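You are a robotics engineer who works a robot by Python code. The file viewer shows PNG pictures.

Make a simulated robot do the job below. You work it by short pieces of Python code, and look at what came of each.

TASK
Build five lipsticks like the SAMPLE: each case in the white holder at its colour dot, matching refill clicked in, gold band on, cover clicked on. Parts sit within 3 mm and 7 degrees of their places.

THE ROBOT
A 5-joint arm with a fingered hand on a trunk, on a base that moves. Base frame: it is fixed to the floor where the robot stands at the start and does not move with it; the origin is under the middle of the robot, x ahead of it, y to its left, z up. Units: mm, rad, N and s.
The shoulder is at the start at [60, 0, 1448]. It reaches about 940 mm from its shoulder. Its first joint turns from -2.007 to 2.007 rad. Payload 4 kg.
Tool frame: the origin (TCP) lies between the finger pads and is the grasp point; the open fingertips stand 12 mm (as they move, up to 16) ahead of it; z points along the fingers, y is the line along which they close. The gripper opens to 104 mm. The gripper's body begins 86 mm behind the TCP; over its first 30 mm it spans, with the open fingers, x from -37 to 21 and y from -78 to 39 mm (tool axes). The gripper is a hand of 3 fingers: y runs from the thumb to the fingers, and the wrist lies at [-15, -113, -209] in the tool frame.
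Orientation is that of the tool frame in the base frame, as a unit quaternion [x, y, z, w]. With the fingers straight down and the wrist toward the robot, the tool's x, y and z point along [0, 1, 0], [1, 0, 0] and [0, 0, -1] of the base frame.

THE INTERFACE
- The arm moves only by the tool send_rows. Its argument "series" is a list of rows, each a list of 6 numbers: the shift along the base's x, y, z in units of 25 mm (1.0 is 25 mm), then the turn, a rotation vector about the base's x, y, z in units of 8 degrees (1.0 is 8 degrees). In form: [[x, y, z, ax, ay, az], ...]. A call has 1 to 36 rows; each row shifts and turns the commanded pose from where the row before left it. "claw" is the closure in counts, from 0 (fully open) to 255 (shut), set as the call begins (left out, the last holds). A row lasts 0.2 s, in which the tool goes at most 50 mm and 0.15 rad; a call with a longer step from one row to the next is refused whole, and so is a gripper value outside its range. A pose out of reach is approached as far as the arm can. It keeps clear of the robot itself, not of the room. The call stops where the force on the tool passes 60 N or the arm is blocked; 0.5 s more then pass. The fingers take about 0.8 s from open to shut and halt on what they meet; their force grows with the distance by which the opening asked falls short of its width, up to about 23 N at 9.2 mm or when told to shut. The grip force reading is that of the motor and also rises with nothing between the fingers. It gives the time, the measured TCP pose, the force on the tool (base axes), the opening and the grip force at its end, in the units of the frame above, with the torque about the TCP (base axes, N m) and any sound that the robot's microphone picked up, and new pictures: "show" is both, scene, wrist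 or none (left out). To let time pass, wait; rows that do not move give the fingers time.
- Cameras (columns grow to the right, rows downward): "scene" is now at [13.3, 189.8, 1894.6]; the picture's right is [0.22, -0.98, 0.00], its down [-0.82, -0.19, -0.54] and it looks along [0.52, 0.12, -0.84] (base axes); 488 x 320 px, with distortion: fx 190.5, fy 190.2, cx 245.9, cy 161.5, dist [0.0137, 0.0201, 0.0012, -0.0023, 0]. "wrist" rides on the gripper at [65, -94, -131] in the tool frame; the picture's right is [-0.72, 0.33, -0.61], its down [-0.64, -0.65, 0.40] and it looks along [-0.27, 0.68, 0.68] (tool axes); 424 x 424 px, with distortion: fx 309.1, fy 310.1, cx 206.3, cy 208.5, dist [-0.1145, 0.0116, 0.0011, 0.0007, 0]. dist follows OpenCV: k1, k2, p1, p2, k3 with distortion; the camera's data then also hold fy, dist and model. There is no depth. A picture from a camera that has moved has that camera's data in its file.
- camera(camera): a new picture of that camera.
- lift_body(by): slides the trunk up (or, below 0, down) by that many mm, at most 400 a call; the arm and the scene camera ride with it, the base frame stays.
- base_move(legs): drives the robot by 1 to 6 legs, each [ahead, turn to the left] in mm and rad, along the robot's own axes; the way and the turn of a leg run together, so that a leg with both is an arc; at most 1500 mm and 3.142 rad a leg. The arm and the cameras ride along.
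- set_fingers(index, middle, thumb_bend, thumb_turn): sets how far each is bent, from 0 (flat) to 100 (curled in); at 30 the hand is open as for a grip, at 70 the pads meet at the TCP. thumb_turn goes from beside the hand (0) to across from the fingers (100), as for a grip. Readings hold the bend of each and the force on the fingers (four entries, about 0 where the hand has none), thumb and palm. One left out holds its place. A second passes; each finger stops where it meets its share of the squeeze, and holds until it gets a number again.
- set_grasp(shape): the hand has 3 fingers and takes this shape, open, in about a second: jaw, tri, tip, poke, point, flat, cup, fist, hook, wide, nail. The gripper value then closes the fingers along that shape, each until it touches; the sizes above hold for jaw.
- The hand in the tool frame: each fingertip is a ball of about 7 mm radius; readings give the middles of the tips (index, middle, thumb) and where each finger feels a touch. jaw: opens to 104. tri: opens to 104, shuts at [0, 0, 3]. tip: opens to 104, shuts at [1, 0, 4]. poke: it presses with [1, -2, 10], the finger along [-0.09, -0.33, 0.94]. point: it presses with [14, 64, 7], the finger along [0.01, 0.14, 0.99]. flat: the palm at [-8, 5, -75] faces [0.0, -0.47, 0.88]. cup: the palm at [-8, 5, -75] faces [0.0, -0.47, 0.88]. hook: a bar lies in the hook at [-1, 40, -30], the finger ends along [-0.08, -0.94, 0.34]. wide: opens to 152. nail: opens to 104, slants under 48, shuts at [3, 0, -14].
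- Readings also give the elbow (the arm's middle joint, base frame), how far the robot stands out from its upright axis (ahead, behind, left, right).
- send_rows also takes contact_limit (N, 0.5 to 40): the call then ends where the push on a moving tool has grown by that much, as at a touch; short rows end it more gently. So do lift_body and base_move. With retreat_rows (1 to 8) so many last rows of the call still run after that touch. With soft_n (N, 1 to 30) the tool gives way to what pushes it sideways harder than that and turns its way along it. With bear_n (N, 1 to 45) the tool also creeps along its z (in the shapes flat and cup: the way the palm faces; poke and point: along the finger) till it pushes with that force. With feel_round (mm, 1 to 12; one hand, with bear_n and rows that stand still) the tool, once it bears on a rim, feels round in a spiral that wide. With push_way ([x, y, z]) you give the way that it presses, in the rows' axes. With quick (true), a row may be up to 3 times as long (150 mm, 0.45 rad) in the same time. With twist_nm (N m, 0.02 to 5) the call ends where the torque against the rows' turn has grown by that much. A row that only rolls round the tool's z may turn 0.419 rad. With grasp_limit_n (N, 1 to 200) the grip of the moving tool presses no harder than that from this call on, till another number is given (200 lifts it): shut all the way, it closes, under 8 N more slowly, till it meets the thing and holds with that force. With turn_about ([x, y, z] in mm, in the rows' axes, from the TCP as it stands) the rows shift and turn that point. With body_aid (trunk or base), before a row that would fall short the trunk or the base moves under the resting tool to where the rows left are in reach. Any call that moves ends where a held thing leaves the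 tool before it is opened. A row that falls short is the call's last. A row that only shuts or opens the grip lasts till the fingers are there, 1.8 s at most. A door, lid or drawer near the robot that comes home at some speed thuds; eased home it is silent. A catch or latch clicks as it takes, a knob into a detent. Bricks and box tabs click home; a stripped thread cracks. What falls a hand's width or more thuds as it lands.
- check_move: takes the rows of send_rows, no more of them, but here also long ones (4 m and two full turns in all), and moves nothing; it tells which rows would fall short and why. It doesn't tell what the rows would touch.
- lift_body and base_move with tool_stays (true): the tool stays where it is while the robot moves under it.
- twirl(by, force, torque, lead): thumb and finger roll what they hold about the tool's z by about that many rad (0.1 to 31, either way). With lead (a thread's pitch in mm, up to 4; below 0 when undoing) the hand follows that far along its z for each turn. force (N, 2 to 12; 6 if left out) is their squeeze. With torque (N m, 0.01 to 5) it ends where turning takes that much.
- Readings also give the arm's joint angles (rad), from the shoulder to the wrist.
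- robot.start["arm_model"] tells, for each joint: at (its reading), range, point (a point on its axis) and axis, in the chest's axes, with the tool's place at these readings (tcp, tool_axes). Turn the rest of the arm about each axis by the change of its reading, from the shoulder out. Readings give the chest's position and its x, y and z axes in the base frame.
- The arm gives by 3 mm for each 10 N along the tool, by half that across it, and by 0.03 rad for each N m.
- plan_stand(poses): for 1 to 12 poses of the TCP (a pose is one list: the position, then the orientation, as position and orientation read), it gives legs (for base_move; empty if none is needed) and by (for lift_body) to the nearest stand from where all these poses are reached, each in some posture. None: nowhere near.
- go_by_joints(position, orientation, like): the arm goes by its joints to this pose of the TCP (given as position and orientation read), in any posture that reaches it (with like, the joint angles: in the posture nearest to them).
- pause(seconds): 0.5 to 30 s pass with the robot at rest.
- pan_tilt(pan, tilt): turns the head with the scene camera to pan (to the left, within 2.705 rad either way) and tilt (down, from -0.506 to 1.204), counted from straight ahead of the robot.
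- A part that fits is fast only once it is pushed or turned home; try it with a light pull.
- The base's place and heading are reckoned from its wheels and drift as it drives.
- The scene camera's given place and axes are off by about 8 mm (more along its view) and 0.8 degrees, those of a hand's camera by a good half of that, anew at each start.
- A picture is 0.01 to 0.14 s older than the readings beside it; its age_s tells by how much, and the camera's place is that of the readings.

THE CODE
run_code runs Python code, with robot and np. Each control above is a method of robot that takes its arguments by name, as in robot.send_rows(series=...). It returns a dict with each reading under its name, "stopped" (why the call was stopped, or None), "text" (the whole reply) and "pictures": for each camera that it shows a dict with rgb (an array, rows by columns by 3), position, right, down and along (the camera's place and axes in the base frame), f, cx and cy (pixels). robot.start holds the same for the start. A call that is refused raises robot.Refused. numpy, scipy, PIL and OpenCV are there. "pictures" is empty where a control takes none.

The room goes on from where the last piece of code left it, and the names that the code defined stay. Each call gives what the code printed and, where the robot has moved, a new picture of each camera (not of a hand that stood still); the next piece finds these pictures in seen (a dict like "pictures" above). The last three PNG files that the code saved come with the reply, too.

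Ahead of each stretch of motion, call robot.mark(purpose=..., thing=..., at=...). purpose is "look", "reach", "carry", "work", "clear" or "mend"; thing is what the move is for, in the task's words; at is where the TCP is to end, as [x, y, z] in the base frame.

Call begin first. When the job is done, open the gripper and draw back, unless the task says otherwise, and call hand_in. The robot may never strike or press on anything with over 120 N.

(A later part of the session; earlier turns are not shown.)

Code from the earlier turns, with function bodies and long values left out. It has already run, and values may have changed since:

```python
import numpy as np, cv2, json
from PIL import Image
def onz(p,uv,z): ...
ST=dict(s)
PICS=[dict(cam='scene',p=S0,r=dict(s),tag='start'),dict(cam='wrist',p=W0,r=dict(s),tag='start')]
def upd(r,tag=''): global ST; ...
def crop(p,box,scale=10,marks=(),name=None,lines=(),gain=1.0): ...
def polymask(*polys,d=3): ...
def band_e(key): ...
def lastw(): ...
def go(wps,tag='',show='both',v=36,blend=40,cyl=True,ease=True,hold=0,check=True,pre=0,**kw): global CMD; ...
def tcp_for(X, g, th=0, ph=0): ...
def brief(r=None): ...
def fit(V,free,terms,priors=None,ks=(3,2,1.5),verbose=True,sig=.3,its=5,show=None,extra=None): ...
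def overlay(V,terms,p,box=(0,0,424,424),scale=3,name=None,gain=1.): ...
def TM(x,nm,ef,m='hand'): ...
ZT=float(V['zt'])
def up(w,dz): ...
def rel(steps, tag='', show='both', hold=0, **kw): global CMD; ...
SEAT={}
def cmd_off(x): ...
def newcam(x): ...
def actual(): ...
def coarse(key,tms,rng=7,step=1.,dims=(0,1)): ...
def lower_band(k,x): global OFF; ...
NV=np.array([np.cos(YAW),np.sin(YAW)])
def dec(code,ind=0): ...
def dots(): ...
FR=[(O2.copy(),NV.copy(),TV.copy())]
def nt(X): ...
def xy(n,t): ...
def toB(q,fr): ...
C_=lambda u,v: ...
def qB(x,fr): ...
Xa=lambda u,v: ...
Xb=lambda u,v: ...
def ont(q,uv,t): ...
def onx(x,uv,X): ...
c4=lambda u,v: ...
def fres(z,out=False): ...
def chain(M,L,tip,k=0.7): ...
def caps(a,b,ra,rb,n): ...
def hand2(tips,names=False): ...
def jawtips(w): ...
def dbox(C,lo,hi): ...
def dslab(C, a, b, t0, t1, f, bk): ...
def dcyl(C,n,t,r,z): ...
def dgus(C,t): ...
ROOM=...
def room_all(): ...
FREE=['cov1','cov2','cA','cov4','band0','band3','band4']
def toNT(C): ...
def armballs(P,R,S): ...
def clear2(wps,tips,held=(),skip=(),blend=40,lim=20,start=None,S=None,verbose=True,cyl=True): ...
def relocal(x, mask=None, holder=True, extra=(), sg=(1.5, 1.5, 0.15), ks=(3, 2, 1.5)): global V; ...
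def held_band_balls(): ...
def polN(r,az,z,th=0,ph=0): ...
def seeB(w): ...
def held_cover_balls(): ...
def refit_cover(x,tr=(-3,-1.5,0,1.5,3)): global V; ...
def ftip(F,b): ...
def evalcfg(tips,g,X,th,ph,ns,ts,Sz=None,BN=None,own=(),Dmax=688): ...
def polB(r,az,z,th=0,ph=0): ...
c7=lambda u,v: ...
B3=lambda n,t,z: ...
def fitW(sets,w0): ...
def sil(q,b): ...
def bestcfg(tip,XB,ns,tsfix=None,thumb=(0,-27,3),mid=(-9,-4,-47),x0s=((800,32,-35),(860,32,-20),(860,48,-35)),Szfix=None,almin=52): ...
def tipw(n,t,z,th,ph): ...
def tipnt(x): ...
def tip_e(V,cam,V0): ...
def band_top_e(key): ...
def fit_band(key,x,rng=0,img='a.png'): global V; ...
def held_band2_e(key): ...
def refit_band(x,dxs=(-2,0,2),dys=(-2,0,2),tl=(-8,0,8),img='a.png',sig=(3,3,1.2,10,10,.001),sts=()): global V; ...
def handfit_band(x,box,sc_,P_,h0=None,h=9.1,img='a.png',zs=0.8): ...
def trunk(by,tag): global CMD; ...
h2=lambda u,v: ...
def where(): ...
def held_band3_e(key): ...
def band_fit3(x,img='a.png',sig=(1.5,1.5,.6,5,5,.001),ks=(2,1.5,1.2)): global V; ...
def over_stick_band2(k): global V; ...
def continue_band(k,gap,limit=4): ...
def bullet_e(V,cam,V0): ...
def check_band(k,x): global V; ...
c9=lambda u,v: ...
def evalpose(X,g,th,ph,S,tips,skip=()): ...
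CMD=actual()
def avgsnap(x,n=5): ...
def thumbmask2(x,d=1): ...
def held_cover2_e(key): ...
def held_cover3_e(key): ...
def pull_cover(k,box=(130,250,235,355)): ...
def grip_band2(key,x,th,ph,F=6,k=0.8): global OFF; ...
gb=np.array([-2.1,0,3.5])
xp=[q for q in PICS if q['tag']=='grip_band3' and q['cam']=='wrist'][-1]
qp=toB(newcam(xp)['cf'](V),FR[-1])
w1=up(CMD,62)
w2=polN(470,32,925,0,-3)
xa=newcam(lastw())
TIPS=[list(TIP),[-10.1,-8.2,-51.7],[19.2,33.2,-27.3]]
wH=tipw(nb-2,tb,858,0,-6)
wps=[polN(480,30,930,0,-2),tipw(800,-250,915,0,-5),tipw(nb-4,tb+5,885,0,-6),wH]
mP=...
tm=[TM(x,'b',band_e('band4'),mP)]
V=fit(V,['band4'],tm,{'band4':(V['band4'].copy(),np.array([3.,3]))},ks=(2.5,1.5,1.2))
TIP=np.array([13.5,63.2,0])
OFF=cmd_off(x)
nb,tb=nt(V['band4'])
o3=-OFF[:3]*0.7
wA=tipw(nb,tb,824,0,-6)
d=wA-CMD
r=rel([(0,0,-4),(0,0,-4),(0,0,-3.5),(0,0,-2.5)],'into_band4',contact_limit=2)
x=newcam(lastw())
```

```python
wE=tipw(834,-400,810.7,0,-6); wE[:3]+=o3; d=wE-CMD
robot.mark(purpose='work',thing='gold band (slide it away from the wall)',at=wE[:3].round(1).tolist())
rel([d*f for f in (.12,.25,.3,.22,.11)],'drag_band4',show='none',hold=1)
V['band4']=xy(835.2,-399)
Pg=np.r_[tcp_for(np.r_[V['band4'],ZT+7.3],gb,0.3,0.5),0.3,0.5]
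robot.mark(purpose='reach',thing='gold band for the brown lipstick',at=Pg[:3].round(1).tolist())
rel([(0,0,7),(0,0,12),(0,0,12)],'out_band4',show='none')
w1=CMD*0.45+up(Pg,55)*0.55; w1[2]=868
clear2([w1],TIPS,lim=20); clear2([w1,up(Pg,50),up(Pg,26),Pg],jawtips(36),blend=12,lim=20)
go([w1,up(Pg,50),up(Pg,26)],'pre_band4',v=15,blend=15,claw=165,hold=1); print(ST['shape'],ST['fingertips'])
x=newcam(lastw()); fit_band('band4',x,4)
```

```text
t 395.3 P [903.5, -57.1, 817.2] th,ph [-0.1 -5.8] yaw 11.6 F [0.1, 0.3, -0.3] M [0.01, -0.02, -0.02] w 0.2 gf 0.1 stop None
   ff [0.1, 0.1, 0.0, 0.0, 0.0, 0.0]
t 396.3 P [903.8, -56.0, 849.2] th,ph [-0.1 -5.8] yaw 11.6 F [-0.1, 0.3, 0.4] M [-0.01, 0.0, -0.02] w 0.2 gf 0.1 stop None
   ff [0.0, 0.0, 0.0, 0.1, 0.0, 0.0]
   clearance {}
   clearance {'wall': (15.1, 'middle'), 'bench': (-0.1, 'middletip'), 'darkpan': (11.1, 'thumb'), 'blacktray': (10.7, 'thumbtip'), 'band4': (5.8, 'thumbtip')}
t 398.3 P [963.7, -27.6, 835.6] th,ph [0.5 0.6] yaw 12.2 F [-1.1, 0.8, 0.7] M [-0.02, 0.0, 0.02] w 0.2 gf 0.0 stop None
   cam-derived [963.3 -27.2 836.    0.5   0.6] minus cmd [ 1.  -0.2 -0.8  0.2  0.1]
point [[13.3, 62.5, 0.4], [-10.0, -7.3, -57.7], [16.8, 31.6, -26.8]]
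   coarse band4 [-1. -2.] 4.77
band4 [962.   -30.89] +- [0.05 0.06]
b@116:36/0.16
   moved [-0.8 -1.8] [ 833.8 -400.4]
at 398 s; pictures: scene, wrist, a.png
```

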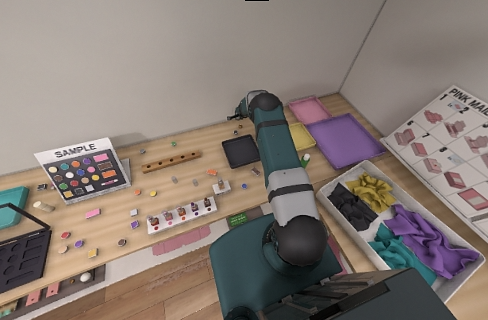

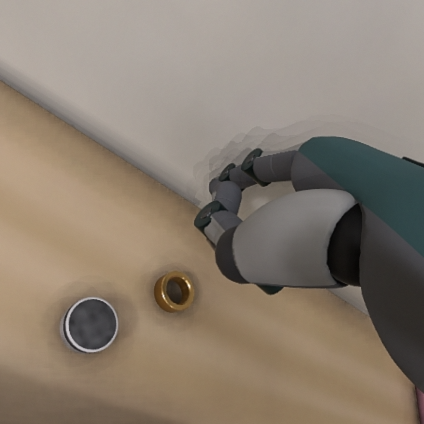

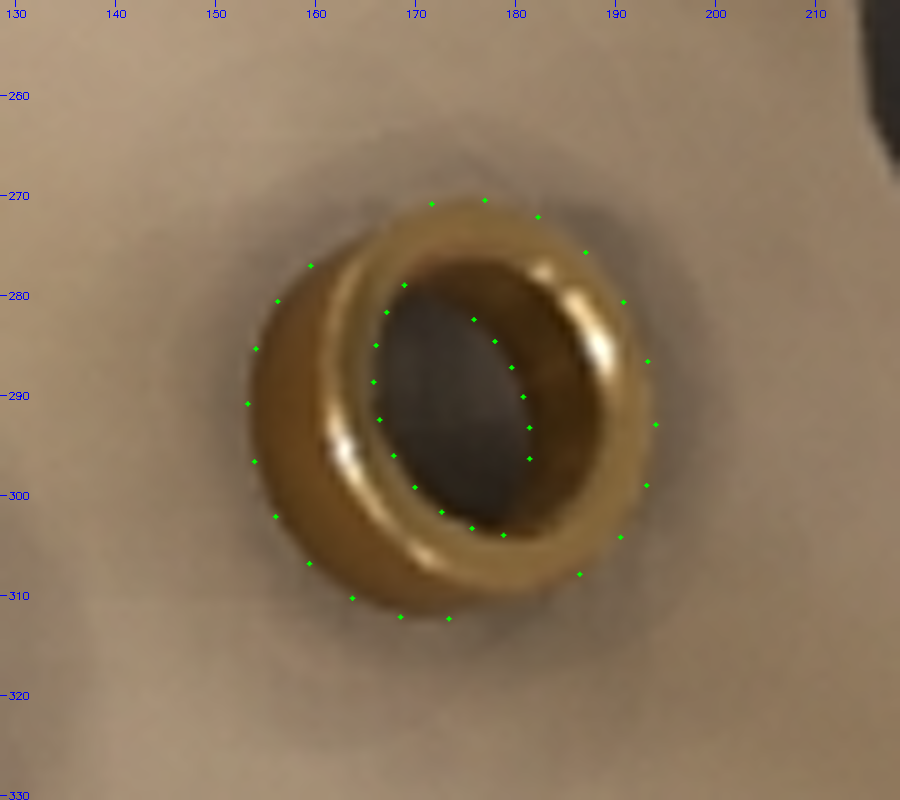

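```python
import inspect
print('CMD',CMD, 'actual',actual())
print(SEAT,FREE)
print({k:np.round(v,1) for k,v in V.items()})
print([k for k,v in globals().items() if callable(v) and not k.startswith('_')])
print(where())
```

```text
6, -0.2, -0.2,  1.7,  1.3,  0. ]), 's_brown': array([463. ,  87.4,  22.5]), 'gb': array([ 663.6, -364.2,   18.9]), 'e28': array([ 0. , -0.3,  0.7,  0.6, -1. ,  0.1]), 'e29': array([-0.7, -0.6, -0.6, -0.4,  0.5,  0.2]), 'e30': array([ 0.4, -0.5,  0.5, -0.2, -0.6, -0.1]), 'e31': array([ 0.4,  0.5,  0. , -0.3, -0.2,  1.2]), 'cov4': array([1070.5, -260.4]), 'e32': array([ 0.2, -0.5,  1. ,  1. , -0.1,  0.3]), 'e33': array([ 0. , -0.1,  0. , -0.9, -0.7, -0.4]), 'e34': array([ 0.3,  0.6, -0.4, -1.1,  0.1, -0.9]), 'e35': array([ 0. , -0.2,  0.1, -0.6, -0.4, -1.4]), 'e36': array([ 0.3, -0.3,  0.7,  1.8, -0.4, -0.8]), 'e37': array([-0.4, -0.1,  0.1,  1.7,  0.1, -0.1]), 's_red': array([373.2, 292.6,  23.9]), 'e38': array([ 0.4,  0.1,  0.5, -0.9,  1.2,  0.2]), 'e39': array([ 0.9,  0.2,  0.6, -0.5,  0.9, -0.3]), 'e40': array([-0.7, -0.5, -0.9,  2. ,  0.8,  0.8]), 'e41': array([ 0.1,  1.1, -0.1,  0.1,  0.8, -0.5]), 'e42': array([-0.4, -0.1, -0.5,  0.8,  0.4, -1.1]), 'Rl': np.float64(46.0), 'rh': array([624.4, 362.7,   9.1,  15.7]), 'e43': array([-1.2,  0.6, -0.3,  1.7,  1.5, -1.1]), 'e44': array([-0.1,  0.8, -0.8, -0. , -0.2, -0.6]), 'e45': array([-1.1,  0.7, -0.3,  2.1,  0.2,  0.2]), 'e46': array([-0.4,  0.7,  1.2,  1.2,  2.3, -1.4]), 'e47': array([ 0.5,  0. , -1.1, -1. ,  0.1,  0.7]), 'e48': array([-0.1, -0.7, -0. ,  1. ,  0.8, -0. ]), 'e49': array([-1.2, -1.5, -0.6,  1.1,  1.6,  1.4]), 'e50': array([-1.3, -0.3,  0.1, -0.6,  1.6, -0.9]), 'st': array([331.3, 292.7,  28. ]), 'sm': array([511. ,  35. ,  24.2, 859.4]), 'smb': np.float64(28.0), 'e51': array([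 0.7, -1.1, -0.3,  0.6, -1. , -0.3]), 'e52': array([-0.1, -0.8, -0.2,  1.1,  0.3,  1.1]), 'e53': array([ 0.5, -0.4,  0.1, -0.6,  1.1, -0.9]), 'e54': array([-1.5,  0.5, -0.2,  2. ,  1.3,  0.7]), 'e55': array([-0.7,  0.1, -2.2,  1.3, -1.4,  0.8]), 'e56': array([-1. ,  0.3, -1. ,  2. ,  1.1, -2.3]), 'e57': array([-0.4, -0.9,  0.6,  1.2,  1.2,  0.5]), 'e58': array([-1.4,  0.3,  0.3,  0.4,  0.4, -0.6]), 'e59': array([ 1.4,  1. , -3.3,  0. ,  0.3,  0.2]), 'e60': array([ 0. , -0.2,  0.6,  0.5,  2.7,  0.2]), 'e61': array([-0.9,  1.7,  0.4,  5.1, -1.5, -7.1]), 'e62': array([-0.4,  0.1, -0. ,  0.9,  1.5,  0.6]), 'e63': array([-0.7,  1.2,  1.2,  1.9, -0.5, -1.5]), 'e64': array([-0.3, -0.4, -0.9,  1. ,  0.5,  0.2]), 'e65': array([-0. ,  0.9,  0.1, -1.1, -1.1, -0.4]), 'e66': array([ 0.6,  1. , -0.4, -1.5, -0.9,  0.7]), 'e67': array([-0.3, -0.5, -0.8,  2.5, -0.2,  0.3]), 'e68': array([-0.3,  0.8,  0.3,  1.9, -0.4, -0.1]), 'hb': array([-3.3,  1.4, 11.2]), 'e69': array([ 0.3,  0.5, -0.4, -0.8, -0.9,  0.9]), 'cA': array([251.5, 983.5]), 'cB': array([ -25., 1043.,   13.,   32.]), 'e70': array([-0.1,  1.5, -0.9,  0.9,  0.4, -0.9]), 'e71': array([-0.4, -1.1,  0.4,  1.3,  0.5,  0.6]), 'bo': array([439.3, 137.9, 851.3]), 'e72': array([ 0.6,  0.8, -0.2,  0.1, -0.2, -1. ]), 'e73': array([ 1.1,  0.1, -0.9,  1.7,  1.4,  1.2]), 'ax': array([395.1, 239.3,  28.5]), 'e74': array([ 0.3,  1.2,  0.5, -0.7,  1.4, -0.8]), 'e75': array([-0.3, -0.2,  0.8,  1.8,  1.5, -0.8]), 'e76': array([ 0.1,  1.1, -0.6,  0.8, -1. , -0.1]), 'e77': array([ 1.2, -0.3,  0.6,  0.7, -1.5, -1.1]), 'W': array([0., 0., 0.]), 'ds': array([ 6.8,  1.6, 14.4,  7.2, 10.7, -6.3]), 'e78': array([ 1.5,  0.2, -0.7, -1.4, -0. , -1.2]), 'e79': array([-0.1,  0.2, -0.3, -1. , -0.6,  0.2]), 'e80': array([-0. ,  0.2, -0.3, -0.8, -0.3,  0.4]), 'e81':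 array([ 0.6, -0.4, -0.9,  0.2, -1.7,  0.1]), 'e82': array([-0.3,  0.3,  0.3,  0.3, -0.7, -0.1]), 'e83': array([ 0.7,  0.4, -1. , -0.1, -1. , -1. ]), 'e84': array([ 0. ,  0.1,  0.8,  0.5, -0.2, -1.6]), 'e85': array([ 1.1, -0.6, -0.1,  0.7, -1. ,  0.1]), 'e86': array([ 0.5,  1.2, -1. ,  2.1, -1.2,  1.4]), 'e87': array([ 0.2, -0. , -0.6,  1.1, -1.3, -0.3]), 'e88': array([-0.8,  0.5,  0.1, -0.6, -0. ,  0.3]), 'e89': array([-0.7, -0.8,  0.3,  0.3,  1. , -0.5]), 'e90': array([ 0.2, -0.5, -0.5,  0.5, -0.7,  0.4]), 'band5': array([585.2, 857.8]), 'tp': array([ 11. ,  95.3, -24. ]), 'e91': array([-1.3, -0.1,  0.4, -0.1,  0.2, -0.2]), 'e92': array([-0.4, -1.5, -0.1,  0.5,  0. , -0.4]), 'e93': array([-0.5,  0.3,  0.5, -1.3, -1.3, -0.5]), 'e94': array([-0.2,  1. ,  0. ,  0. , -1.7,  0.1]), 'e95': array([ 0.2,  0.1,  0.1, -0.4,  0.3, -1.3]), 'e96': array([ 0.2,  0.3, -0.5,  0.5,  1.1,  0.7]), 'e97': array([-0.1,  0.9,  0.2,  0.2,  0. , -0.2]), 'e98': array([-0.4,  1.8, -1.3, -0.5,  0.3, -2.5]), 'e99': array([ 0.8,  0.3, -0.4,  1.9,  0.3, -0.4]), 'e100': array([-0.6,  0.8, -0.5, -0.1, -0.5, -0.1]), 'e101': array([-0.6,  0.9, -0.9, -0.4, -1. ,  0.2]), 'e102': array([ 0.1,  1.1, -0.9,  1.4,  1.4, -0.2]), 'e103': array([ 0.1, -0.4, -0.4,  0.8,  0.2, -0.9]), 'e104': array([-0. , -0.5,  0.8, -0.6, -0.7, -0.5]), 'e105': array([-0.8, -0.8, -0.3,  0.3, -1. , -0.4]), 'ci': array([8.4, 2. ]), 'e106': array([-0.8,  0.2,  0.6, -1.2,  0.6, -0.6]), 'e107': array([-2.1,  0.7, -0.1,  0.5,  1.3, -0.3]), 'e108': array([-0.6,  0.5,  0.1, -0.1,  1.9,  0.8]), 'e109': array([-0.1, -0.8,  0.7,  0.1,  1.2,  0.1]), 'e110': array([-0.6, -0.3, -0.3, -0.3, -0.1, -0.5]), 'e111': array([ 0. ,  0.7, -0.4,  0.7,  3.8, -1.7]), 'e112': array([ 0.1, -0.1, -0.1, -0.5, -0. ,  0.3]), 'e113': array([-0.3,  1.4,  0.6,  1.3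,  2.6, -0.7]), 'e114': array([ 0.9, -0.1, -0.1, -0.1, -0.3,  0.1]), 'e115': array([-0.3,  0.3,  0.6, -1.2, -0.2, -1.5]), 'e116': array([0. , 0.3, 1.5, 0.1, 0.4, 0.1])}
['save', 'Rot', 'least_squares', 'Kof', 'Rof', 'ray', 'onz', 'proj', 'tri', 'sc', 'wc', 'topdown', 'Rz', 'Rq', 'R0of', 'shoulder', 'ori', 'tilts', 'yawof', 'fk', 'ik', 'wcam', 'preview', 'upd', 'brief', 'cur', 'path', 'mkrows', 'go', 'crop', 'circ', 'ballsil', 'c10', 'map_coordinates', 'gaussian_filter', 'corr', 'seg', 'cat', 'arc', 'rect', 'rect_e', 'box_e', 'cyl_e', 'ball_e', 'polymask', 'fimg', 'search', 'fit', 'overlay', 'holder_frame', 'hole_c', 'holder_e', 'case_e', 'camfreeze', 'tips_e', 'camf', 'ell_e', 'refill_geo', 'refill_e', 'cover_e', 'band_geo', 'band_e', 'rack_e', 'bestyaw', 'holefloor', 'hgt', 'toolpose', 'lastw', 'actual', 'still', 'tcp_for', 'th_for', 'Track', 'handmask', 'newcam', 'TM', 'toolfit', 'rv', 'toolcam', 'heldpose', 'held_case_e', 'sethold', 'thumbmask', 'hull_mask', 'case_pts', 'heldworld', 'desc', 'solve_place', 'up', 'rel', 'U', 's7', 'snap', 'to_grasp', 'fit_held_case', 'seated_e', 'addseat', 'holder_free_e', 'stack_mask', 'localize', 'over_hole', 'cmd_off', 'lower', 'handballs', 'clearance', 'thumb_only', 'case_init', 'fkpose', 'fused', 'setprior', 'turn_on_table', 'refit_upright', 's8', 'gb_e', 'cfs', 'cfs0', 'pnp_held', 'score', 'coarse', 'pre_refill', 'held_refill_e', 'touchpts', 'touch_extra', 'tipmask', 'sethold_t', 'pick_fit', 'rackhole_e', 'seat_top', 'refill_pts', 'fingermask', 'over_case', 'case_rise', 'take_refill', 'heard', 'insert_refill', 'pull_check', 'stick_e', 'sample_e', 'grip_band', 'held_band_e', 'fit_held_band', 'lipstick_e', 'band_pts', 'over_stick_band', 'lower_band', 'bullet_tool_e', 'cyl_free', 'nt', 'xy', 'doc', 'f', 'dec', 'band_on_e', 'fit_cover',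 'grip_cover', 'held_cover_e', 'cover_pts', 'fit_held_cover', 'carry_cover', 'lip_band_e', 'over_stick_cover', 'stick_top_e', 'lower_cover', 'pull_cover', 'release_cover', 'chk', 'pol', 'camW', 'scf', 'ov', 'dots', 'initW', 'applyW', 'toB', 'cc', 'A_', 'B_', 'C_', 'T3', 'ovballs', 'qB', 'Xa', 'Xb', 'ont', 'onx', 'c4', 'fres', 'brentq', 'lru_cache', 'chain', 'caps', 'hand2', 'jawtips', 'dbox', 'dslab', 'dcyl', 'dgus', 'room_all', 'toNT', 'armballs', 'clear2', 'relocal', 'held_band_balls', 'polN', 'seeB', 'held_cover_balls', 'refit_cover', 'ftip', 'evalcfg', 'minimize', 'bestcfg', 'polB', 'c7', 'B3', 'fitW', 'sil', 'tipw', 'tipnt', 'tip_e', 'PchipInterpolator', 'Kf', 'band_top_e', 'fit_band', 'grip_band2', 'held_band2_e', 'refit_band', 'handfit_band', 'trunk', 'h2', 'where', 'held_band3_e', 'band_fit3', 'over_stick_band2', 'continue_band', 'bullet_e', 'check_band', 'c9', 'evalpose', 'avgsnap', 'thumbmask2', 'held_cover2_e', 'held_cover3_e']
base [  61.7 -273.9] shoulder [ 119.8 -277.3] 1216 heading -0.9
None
at 398 s; pictures: none, as the robot has not moved
```

```python
print('CMD',CMD, 'actual',actual())
print(SEAT,FREE)
print({k:np.round(v,1) for k,v in V.items() if not (k[0]=='e' and k[1:].isdigit())})
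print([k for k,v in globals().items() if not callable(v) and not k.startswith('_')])
```

```text
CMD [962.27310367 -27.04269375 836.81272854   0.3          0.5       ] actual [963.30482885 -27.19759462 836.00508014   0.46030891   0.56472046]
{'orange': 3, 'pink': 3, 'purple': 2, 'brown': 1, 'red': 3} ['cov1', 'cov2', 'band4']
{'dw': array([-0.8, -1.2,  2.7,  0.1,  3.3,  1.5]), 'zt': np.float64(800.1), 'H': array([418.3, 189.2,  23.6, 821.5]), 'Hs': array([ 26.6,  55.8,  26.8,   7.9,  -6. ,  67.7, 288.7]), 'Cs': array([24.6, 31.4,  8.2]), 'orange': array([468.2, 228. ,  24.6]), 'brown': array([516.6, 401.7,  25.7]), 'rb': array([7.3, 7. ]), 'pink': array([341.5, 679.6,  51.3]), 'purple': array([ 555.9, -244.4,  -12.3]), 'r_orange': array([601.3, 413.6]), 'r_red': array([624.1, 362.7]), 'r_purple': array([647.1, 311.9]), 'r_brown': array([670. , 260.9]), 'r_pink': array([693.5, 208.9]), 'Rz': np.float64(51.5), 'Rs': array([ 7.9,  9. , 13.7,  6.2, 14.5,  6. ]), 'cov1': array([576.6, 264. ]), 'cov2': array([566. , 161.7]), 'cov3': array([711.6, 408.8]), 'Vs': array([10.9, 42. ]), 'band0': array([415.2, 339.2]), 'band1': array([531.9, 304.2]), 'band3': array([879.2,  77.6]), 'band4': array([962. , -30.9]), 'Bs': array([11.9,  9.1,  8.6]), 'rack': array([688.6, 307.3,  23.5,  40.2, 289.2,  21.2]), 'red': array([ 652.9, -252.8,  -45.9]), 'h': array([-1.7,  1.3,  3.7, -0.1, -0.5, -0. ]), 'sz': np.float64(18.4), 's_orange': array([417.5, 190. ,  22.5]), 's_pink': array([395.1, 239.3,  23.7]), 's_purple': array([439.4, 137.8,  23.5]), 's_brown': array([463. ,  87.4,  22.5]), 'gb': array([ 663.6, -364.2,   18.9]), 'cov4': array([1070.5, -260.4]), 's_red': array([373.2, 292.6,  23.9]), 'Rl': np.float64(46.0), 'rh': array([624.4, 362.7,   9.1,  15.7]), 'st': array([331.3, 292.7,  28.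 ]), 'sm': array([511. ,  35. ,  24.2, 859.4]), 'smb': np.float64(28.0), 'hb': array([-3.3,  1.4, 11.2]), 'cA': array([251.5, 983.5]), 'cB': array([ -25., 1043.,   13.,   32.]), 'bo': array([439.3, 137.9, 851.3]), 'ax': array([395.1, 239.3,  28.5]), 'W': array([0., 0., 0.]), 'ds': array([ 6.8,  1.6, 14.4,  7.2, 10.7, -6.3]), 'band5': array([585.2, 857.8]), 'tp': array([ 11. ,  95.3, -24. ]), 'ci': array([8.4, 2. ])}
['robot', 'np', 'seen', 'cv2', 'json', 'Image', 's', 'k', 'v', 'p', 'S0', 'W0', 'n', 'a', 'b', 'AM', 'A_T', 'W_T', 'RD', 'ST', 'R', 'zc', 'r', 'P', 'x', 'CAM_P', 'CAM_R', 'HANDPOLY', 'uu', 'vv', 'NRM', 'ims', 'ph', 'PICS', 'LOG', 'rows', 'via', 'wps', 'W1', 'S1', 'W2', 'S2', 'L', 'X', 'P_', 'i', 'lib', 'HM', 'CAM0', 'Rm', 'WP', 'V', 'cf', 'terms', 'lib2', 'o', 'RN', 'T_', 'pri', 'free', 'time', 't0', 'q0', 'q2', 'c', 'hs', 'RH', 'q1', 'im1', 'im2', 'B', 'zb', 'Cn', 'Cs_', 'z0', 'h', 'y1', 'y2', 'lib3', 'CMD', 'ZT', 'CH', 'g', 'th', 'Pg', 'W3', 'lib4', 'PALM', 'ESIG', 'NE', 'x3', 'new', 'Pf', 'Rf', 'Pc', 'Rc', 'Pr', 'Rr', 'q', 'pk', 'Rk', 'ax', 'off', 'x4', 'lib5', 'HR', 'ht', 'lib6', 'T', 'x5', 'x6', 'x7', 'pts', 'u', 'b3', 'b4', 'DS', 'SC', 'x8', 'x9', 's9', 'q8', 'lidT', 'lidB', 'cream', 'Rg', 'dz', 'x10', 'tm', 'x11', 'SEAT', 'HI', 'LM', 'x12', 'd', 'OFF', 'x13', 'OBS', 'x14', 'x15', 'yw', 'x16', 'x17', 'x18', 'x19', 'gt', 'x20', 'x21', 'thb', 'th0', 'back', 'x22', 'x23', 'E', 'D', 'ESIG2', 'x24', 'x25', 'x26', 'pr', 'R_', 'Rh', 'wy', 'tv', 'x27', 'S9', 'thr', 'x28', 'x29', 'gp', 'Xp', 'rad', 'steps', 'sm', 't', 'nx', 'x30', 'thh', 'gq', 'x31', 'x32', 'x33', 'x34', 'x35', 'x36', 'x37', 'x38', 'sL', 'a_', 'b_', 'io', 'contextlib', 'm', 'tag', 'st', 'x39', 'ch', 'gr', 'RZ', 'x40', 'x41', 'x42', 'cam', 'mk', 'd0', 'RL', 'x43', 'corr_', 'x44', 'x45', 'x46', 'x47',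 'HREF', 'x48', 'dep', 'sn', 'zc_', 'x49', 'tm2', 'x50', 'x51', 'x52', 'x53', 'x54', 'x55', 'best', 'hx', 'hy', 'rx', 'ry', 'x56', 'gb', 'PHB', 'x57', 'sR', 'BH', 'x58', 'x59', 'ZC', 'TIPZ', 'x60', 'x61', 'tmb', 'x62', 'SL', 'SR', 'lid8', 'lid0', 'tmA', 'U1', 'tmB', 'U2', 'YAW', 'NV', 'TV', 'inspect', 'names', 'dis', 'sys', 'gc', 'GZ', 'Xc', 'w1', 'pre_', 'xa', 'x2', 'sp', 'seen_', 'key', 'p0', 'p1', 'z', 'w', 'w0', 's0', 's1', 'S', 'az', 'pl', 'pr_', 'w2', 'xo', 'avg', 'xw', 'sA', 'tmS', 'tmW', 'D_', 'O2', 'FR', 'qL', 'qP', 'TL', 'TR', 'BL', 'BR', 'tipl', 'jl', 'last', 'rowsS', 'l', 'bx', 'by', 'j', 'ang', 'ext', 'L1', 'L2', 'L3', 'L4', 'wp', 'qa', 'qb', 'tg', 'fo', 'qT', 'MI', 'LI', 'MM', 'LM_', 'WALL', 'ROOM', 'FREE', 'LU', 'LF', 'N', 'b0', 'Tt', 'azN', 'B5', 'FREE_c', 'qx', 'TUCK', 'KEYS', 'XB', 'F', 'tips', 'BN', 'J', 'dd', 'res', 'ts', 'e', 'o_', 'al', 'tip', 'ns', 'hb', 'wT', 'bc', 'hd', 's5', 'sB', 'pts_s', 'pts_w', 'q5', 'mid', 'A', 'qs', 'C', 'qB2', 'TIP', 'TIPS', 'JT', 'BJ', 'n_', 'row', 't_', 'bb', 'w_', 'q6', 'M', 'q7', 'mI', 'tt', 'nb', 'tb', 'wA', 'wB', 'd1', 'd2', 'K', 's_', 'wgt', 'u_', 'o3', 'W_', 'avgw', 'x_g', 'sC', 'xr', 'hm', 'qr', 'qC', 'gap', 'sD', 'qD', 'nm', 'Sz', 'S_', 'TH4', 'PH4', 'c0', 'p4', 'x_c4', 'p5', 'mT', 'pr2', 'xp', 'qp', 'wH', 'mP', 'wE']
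at 398 s; pictures: none, as the robot has not moved
```

```python
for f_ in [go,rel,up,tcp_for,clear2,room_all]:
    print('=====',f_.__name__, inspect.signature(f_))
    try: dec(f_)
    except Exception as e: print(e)
```

```text
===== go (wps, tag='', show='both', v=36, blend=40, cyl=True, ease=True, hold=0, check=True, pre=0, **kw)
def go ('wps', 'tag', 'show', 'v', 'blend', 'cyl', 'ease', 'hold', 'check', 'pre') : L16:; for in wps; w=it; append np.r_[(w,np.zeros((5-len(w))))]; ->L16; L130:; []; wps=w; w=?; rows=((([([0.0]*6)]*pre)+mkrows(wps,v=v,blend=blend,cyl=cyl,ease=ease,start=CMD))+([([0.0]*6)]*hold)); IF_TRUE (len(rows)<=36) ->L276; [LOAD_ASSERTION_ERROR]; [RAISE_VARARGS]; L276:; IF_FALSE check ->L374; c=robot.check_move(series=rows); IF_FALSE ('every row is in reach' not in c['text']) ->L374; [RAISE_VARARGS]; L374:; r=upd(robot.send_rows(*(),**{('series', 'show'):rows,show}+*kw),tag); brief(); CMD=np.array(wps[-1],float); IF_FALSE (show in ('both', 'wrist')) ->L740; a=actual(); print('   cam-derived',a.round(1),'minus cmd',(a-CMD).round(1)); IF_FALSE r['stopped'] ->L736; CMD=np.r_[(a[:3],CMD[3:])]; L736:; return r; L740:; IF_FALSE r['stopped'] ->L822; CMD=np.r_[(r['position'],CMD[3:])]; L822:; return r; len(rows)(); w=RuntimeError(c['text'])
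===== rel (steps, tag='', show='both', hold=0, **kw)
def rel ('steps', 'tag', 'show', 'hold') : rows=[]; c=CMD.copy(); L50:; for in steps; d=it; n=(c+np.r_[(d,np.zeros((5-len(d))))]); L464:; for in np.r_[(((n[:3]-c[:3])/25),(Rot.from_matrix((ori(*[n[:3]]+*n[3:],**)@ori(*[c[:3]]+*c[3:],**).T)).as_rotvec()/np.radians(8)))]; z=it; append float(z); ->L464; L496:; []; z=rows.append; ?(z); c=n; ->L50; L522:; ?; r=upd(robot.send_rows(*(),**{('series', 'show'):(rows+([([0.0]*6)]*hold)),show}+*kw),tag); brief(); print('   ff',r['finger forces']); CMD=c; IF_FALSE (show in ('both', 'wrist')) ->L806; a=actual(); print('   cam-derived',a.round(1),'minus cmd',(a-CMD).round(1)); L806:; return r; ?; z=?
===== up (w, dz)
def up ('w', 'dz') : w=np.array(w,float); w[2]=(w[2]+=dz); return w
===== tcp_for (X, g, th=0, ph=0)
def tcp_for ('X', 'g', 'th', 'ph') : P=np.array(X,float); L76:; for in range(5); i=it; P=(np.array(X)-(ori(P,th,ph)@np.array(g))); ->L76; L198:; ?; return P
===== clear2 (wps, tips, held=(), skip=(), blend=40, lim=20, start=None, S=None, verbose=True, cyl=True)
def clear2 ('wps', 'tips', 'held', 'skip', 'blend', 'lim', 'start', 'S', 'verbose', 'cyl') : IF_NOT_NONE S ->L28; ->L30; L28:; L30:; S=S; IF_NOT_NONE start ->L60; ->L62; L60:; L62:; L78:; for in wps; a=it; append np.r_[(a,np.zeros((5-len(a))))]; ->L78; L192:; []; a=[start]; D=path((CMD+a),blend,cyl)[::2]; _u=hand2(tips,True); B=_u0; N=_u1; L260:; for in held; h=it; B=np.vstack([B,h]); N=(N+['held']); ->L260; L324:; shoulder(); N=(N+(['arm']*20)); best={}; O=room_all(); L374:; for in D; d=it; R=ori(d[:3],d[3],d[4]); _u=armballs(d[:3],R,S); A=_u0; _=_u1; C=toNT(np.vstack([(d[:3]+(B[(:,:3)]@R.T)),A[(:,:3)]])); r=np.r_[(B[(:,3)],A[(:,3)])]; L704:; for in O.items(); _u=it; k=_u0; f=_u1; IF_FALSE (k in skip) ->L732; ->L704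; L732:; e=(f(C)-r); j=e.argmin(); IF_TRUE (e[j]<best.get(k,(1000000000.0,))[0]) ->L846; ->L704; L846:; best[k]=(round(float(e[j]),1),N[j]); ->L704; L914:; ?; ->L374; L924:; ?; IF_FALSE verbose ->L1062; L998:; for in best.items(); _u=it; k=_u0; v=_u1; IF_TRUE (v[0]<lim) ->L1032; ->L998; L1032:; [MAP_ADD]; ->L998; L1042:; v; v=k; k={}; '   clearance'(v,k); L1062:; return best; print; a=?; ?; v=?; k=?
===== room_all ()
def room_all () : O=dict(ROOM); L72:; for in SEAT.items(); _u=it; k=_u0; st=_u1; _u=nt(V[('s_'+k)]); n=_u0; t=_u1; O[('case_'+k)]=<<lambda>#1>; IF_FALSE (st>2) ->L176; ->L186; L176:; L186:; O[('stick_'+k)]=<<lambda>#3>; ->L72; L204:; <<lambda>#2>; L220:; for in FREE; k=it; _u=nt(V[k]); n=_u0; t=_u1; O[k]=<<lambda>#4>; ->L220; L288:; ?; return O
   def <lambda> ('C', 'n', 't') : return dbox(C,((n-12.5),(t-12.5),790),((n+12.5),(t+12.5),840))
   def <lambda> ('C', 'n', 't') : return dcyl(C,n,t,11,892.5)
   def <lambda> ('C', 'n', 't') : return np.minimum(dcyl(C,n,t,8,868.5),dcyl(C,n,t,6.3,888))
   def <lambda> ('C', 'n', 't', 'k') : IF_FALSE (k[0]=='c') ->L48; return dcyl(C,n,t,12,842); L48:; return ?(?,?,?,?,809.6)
at 398 s; pictures: none, as the robot has not moved
```

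```python
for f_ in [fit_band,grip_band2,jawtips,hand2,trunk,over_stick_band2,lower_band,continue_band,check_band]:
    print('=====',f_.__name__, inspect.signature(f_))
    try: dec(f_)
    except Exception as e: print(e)
print(ST.keys())
print(ST['fingertips'], ST.get('text'))
```

```text
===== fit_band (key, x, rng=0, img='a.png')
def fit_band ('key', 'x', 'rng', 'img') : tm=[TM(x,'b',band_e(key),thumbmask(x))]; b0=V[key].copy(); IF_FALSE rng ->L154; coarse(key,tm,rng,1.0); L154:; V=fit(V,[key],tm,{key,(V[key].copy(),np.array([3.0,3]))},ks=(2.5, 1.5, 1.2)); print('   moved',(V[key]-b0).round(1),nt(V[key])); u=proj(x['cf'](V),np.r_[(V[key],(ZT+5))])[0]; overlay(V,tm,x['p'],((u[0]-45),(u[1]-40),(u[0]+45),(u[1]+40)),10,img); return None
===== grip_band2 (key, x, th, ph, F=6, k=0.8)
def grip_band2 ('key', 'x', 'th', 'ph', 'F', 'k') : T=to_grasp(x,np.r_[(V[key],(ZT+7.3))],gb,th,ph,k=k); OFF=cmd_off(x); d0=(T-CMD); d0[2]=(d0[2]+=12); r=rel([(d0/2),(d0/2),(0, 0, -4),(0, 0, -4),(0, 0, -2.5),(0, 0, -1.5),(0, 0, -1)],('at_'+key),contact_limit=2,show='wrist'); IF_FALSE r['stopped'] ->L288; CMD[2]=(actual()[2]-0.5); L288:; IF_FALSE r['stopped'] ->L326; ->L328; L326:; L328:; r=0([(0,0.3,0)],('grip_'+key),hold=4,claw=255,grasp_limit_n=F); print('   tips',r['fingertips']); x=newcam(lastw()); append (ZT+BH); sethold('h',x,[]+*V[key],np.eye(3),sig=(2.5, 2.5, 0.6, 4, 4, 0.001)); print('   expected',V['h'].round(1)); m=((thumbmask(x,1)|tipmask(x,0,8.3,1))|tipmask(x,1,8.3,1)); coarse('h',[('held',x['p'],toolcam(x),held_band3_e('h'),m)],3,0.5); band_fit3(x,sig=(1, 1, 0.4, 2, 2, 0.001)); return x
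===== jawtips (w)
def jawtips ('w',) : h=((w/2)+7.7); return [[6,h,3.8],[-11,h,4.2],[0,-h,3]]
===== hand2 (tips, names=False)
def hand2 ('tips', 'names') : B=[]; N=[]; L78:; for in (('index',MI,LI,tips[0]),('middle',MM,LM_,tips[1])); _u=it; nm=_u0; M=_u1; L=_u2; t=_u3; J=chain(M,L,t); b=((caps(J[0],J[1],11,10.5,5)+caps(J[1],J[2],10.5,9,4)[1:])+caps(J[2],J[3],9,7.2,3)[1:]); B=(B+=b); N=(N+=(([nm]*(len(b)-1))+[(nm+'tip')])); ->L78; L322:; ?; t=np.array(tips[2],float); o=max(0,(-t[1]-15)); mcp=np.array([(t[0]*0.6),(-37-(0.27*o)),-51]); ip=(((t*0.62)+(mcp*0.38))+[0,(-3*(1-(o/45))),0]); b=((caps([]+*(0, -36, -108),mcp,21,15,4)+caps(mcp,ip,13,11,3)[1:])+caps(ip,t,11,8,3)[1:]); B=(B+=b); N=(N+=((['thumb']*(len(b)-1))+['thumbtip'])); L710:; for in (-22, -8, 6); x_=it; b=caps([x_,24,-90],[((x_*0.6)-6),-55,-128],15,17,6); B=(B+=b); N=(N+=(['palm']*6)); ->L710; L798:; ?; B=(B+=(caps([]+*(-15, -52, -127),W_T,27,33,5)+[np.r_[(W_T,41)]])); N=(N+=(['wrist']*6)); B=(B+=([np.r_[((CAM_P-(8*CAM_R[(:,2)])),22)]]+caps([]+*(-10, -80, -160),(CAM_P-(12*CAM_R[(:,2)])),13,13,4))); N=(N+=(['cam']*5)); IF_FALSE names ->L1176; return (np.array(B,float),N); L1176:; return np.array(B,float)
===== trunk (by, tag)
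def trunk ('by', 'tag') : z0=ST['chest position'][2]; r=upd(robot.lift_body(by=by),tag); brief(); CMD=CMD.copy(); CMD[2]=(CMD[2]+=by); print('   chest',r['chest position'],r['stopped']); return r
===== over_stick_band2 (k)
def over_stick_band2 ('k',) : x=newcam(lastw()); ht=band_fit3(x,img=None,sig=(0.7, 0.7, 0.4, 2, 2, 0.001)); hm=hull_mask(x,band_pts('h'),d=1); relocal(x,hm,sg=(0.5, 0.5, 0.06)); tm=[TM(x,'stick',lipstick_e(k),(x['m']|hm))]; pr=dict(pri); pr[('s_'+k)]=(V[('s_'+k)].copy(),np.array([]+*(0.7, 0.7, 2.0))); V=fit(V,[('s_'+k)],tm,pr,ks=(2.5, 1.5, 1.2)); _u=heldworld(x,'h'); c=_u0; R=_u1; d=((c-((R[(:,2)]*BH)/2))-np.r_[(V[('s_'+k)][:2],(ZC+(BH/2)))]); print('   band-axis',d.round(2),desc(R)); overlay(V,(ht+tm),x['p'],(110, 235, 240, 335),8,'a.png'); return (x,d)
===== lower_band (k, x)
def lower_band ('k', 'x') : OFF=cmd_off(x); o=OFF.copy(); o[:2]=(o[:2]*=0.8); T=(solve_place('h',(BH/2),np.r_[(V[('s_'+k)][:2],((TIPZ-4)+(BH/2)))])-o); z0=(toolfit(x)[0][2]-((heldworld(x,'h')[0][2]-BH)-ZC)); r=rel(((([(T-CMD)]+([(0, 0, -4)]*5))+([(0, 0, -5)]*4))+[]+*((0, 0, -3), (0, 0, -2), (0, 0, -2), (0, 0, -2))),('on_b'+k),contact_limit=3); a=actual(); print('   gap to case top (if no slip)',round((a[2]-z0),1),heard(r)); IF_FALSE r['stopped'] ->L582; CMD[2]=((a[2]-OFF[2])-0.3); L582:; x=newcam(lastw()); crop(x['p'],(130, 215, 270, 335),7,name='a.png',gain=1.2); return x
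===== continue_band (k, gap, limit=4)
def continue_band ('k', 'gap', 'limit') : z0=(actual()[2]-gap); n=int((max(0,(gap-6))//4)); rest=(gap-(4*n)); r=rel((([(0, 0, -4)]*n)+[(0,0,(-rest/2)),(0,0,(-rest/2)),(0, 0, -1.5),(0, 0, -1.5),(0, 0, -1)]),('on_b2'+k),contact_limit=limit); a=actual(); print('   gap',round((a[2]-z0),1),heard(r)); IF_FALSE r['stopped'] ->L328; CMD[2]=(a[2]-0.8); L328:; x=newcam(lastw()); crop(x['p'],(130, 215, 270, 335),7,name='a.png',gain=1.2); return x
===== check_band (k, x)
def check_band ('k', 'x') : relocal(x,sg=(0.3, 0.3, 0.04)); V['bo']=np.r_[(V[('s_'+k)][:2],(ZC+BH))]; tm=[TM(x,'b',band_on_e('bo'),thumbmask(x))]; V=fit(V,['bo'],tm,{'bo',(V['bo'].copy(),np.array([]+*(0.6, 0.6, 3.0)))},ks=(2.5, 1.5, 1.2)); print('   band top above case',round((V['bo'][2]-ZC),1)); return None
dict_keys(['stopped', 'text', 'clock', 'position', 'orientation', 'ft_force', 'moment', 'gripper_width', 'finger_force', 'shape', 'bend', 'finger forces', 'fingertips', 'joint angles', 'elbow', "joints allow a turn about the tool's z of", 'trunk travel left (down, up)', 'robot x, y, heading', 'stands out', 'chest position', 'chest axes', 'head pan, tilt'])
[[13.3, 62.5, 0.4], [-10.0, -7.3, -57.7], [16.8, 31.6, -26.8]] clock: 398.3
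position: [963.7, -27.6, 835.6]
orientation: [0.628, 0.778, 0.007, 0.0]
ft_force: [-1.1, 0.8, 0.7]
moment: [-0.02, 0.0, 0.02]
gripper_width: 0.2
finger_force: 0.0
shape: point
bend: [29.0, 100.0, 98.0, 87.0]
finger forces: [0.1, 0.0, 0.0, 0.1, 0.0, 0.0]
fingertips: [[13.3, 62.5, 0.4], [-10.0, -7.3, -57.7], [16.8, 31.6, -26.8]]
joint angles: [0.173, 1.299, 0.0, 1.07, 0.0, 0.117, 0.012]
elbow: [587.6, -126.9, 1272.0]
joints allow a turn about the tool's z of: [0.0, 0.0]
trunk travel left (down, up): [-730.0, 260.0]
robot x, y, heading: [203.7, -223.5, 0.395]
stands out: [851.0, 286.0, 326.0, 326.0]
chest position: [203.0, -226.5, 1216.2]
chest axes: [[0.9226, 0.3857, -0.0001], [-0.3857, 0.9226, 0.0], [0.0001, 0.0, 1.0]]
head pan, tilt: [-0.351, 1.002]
at 398 s; pictures: none, as the robot has not moved
```

```python
rw=robot.camera(camera='wrist'); rs=robot.camera(camera='scene')
Image.fromarray(rw['pictures']['wrist']['rgb']).resize((848,848),Image.LANCZOS).save('w.png')
Image.fromarray(rs['pictures']['scene']['rgb']).resize((1464,960),Image.LANCZOS).save('s.png')
print(rw['text'])
```

```text
taken
at 398 s; pictures: w.png, s.png
```

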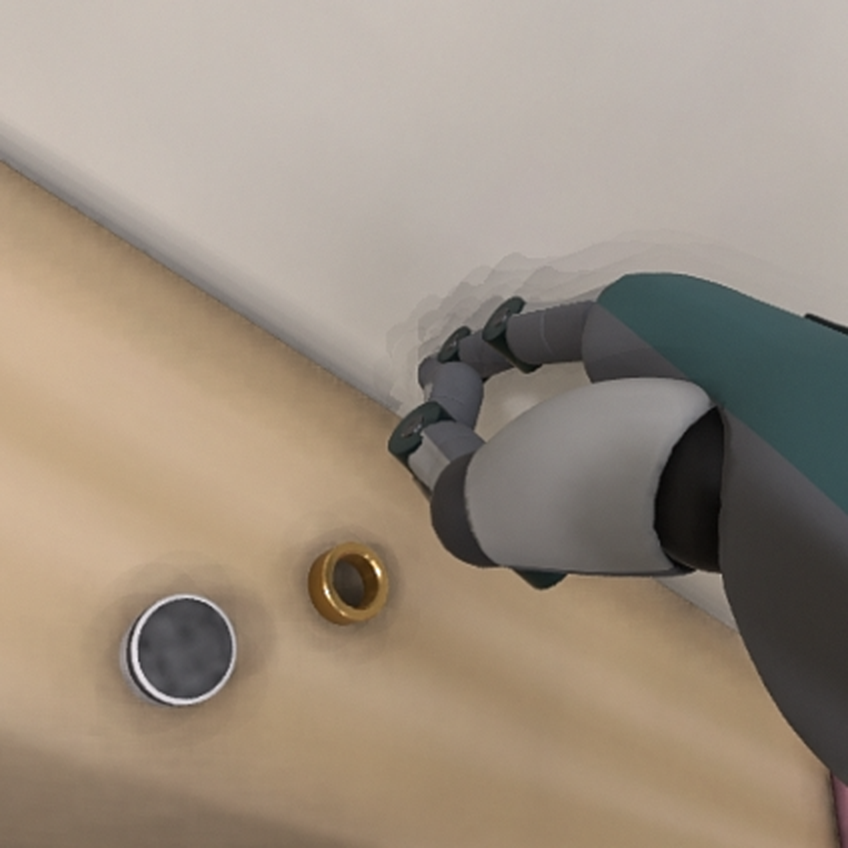

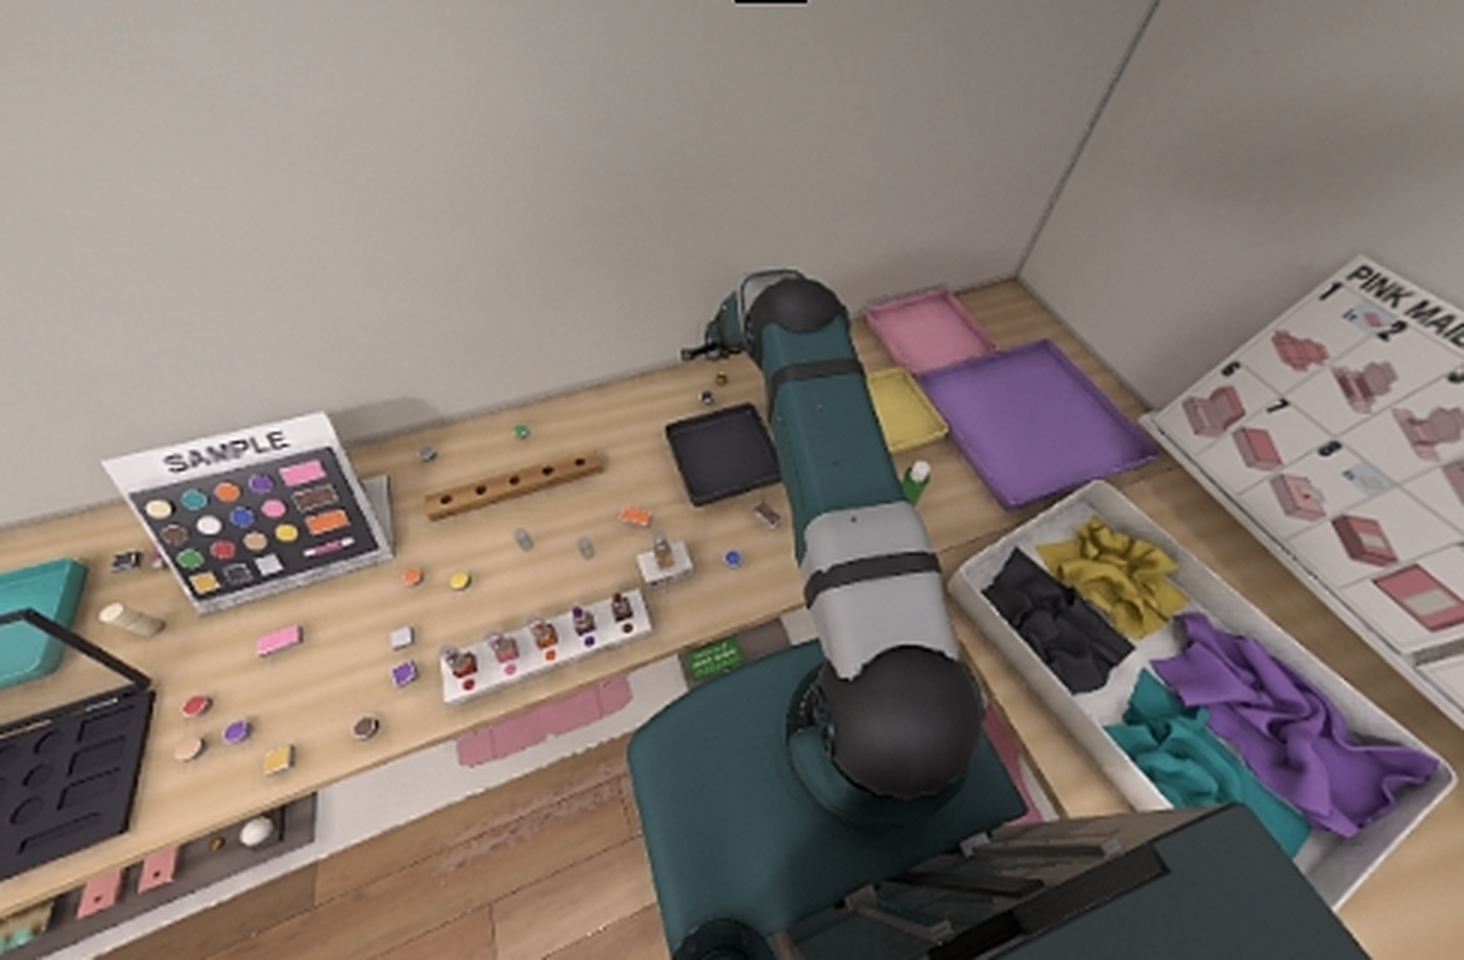

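```python
print(nt(CMD[:2]), nt(V['band4']))
pre4=CMD.copy()
b=CMD.copy(); b[:2]-=8*np.array(NV[:2])
print(nt(b[:2]))
clear2([b],jawtips(104),start=b+np.array([0,0,0.5,0,0]),lim=30)
robot.mark(purpose='reach',thing='gold band',at=[float(z) for z in pre4[:3]])
rel([tuple((b-CMD)[:3])],'off_wall',show='none')
r=upd(robot.set_grasp(shape='jaw'),'jaw'); brief(); print(r['shape'],r['fingertips'],r['finger forces'],r['ft_force'])
```

```text
[ 835.6 -397. ] [ 833.8 -400.4]
[ 827.6 -397. ]
   clearance {'wall': (9.5, 'middle'), 'bench': (25.3, 'thumbtip'), 'darkpan': (26.2, 'thumbtip'), 'blacktray': (17.4, 'thumbtip')}
t 399.0 P [956.5, -30.5, 837.7] th,ph [0.5 0.6] yaw 12.2 F [0.4, 1.5, 0.1] M [0.01, 0.0, -0.02] w 0.2 gf 0.0 stop None
   ff [0.0, 0.0, 0.0, 0.1, 0.1, 0.0]
t 399.9 P [955.1, -30.1, 837.0] th,ph [0.5 0.6] yaw 12.2 F [-0.3, -0.2, 0.1] M [0.04, 0.02, 0.0] w 92.7 gf 0.1 stop None
jaw [[6.3, 58.8, 3.2], [-11.7, 49.8, 4.1], [1.7, -53.8, 2.6]] [0.0, 0.0, 0.0, 0.1, 0.0, 0.0] [-0.3, -0.2, 0.1]
at 400 s; pictures: scene, wrist
```

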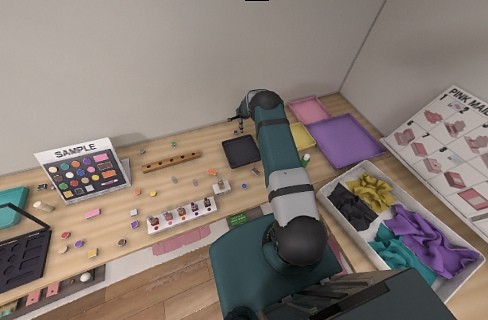

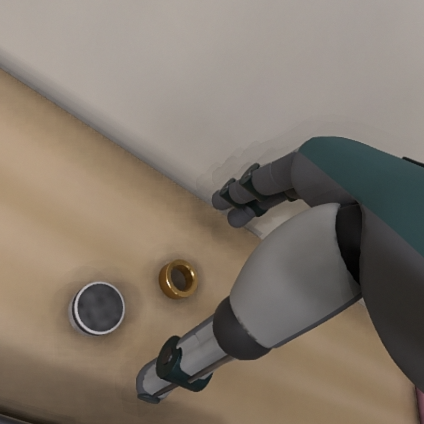

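```python
w=up(pre4,-4)
clear2([w],jawtips(36),lim=30)
robot.mark(purpose='reach',thing='gold band',at=[float(z) for z in w[:3]])
r=go([w],'pre_band4b',pre=1,hold=1,claw=165,show='wrist',v=15)
print(r['shape'],r['fingertips'])
x=newcam(lastw())
fit_band('band4',x,2)
```

```text
clearance {'wall': (15.3, 'middle'), 'bench': (21.7, 'middletip'), 'darkpan': (20.6, 'thumbtip'), 'band4': (16.0, 'thumbtip')}
t 402.4 P [961.6, -26.2, 833.1] th,ph [0.4 0.5] yaw 12.3 F [0.2, 0.4, 0.1] M [-0.01, 0.02, 0.05] w 36.9 gf 0.0 stop None
   cam-derived [962.1 -26.4 832.1   0.4   0.5] minus cmd [-0.2  0.6 -0.7  0.1  0. ]
jaw [[5.8, 25.3, 3.4], [-10.5, 24.0, 4.1], [-0.2, -25.8, 1.9]]
   coarse band4 [0. 0.] 4.42
band4 [962.34 -30.9 ] +- [0.07 0.07]
b@117:26/0.19
   moved [ 0.3 -0. ] [ 834.1 -400.5]
at 402 s; pictures: scene, wrist, a.png
```

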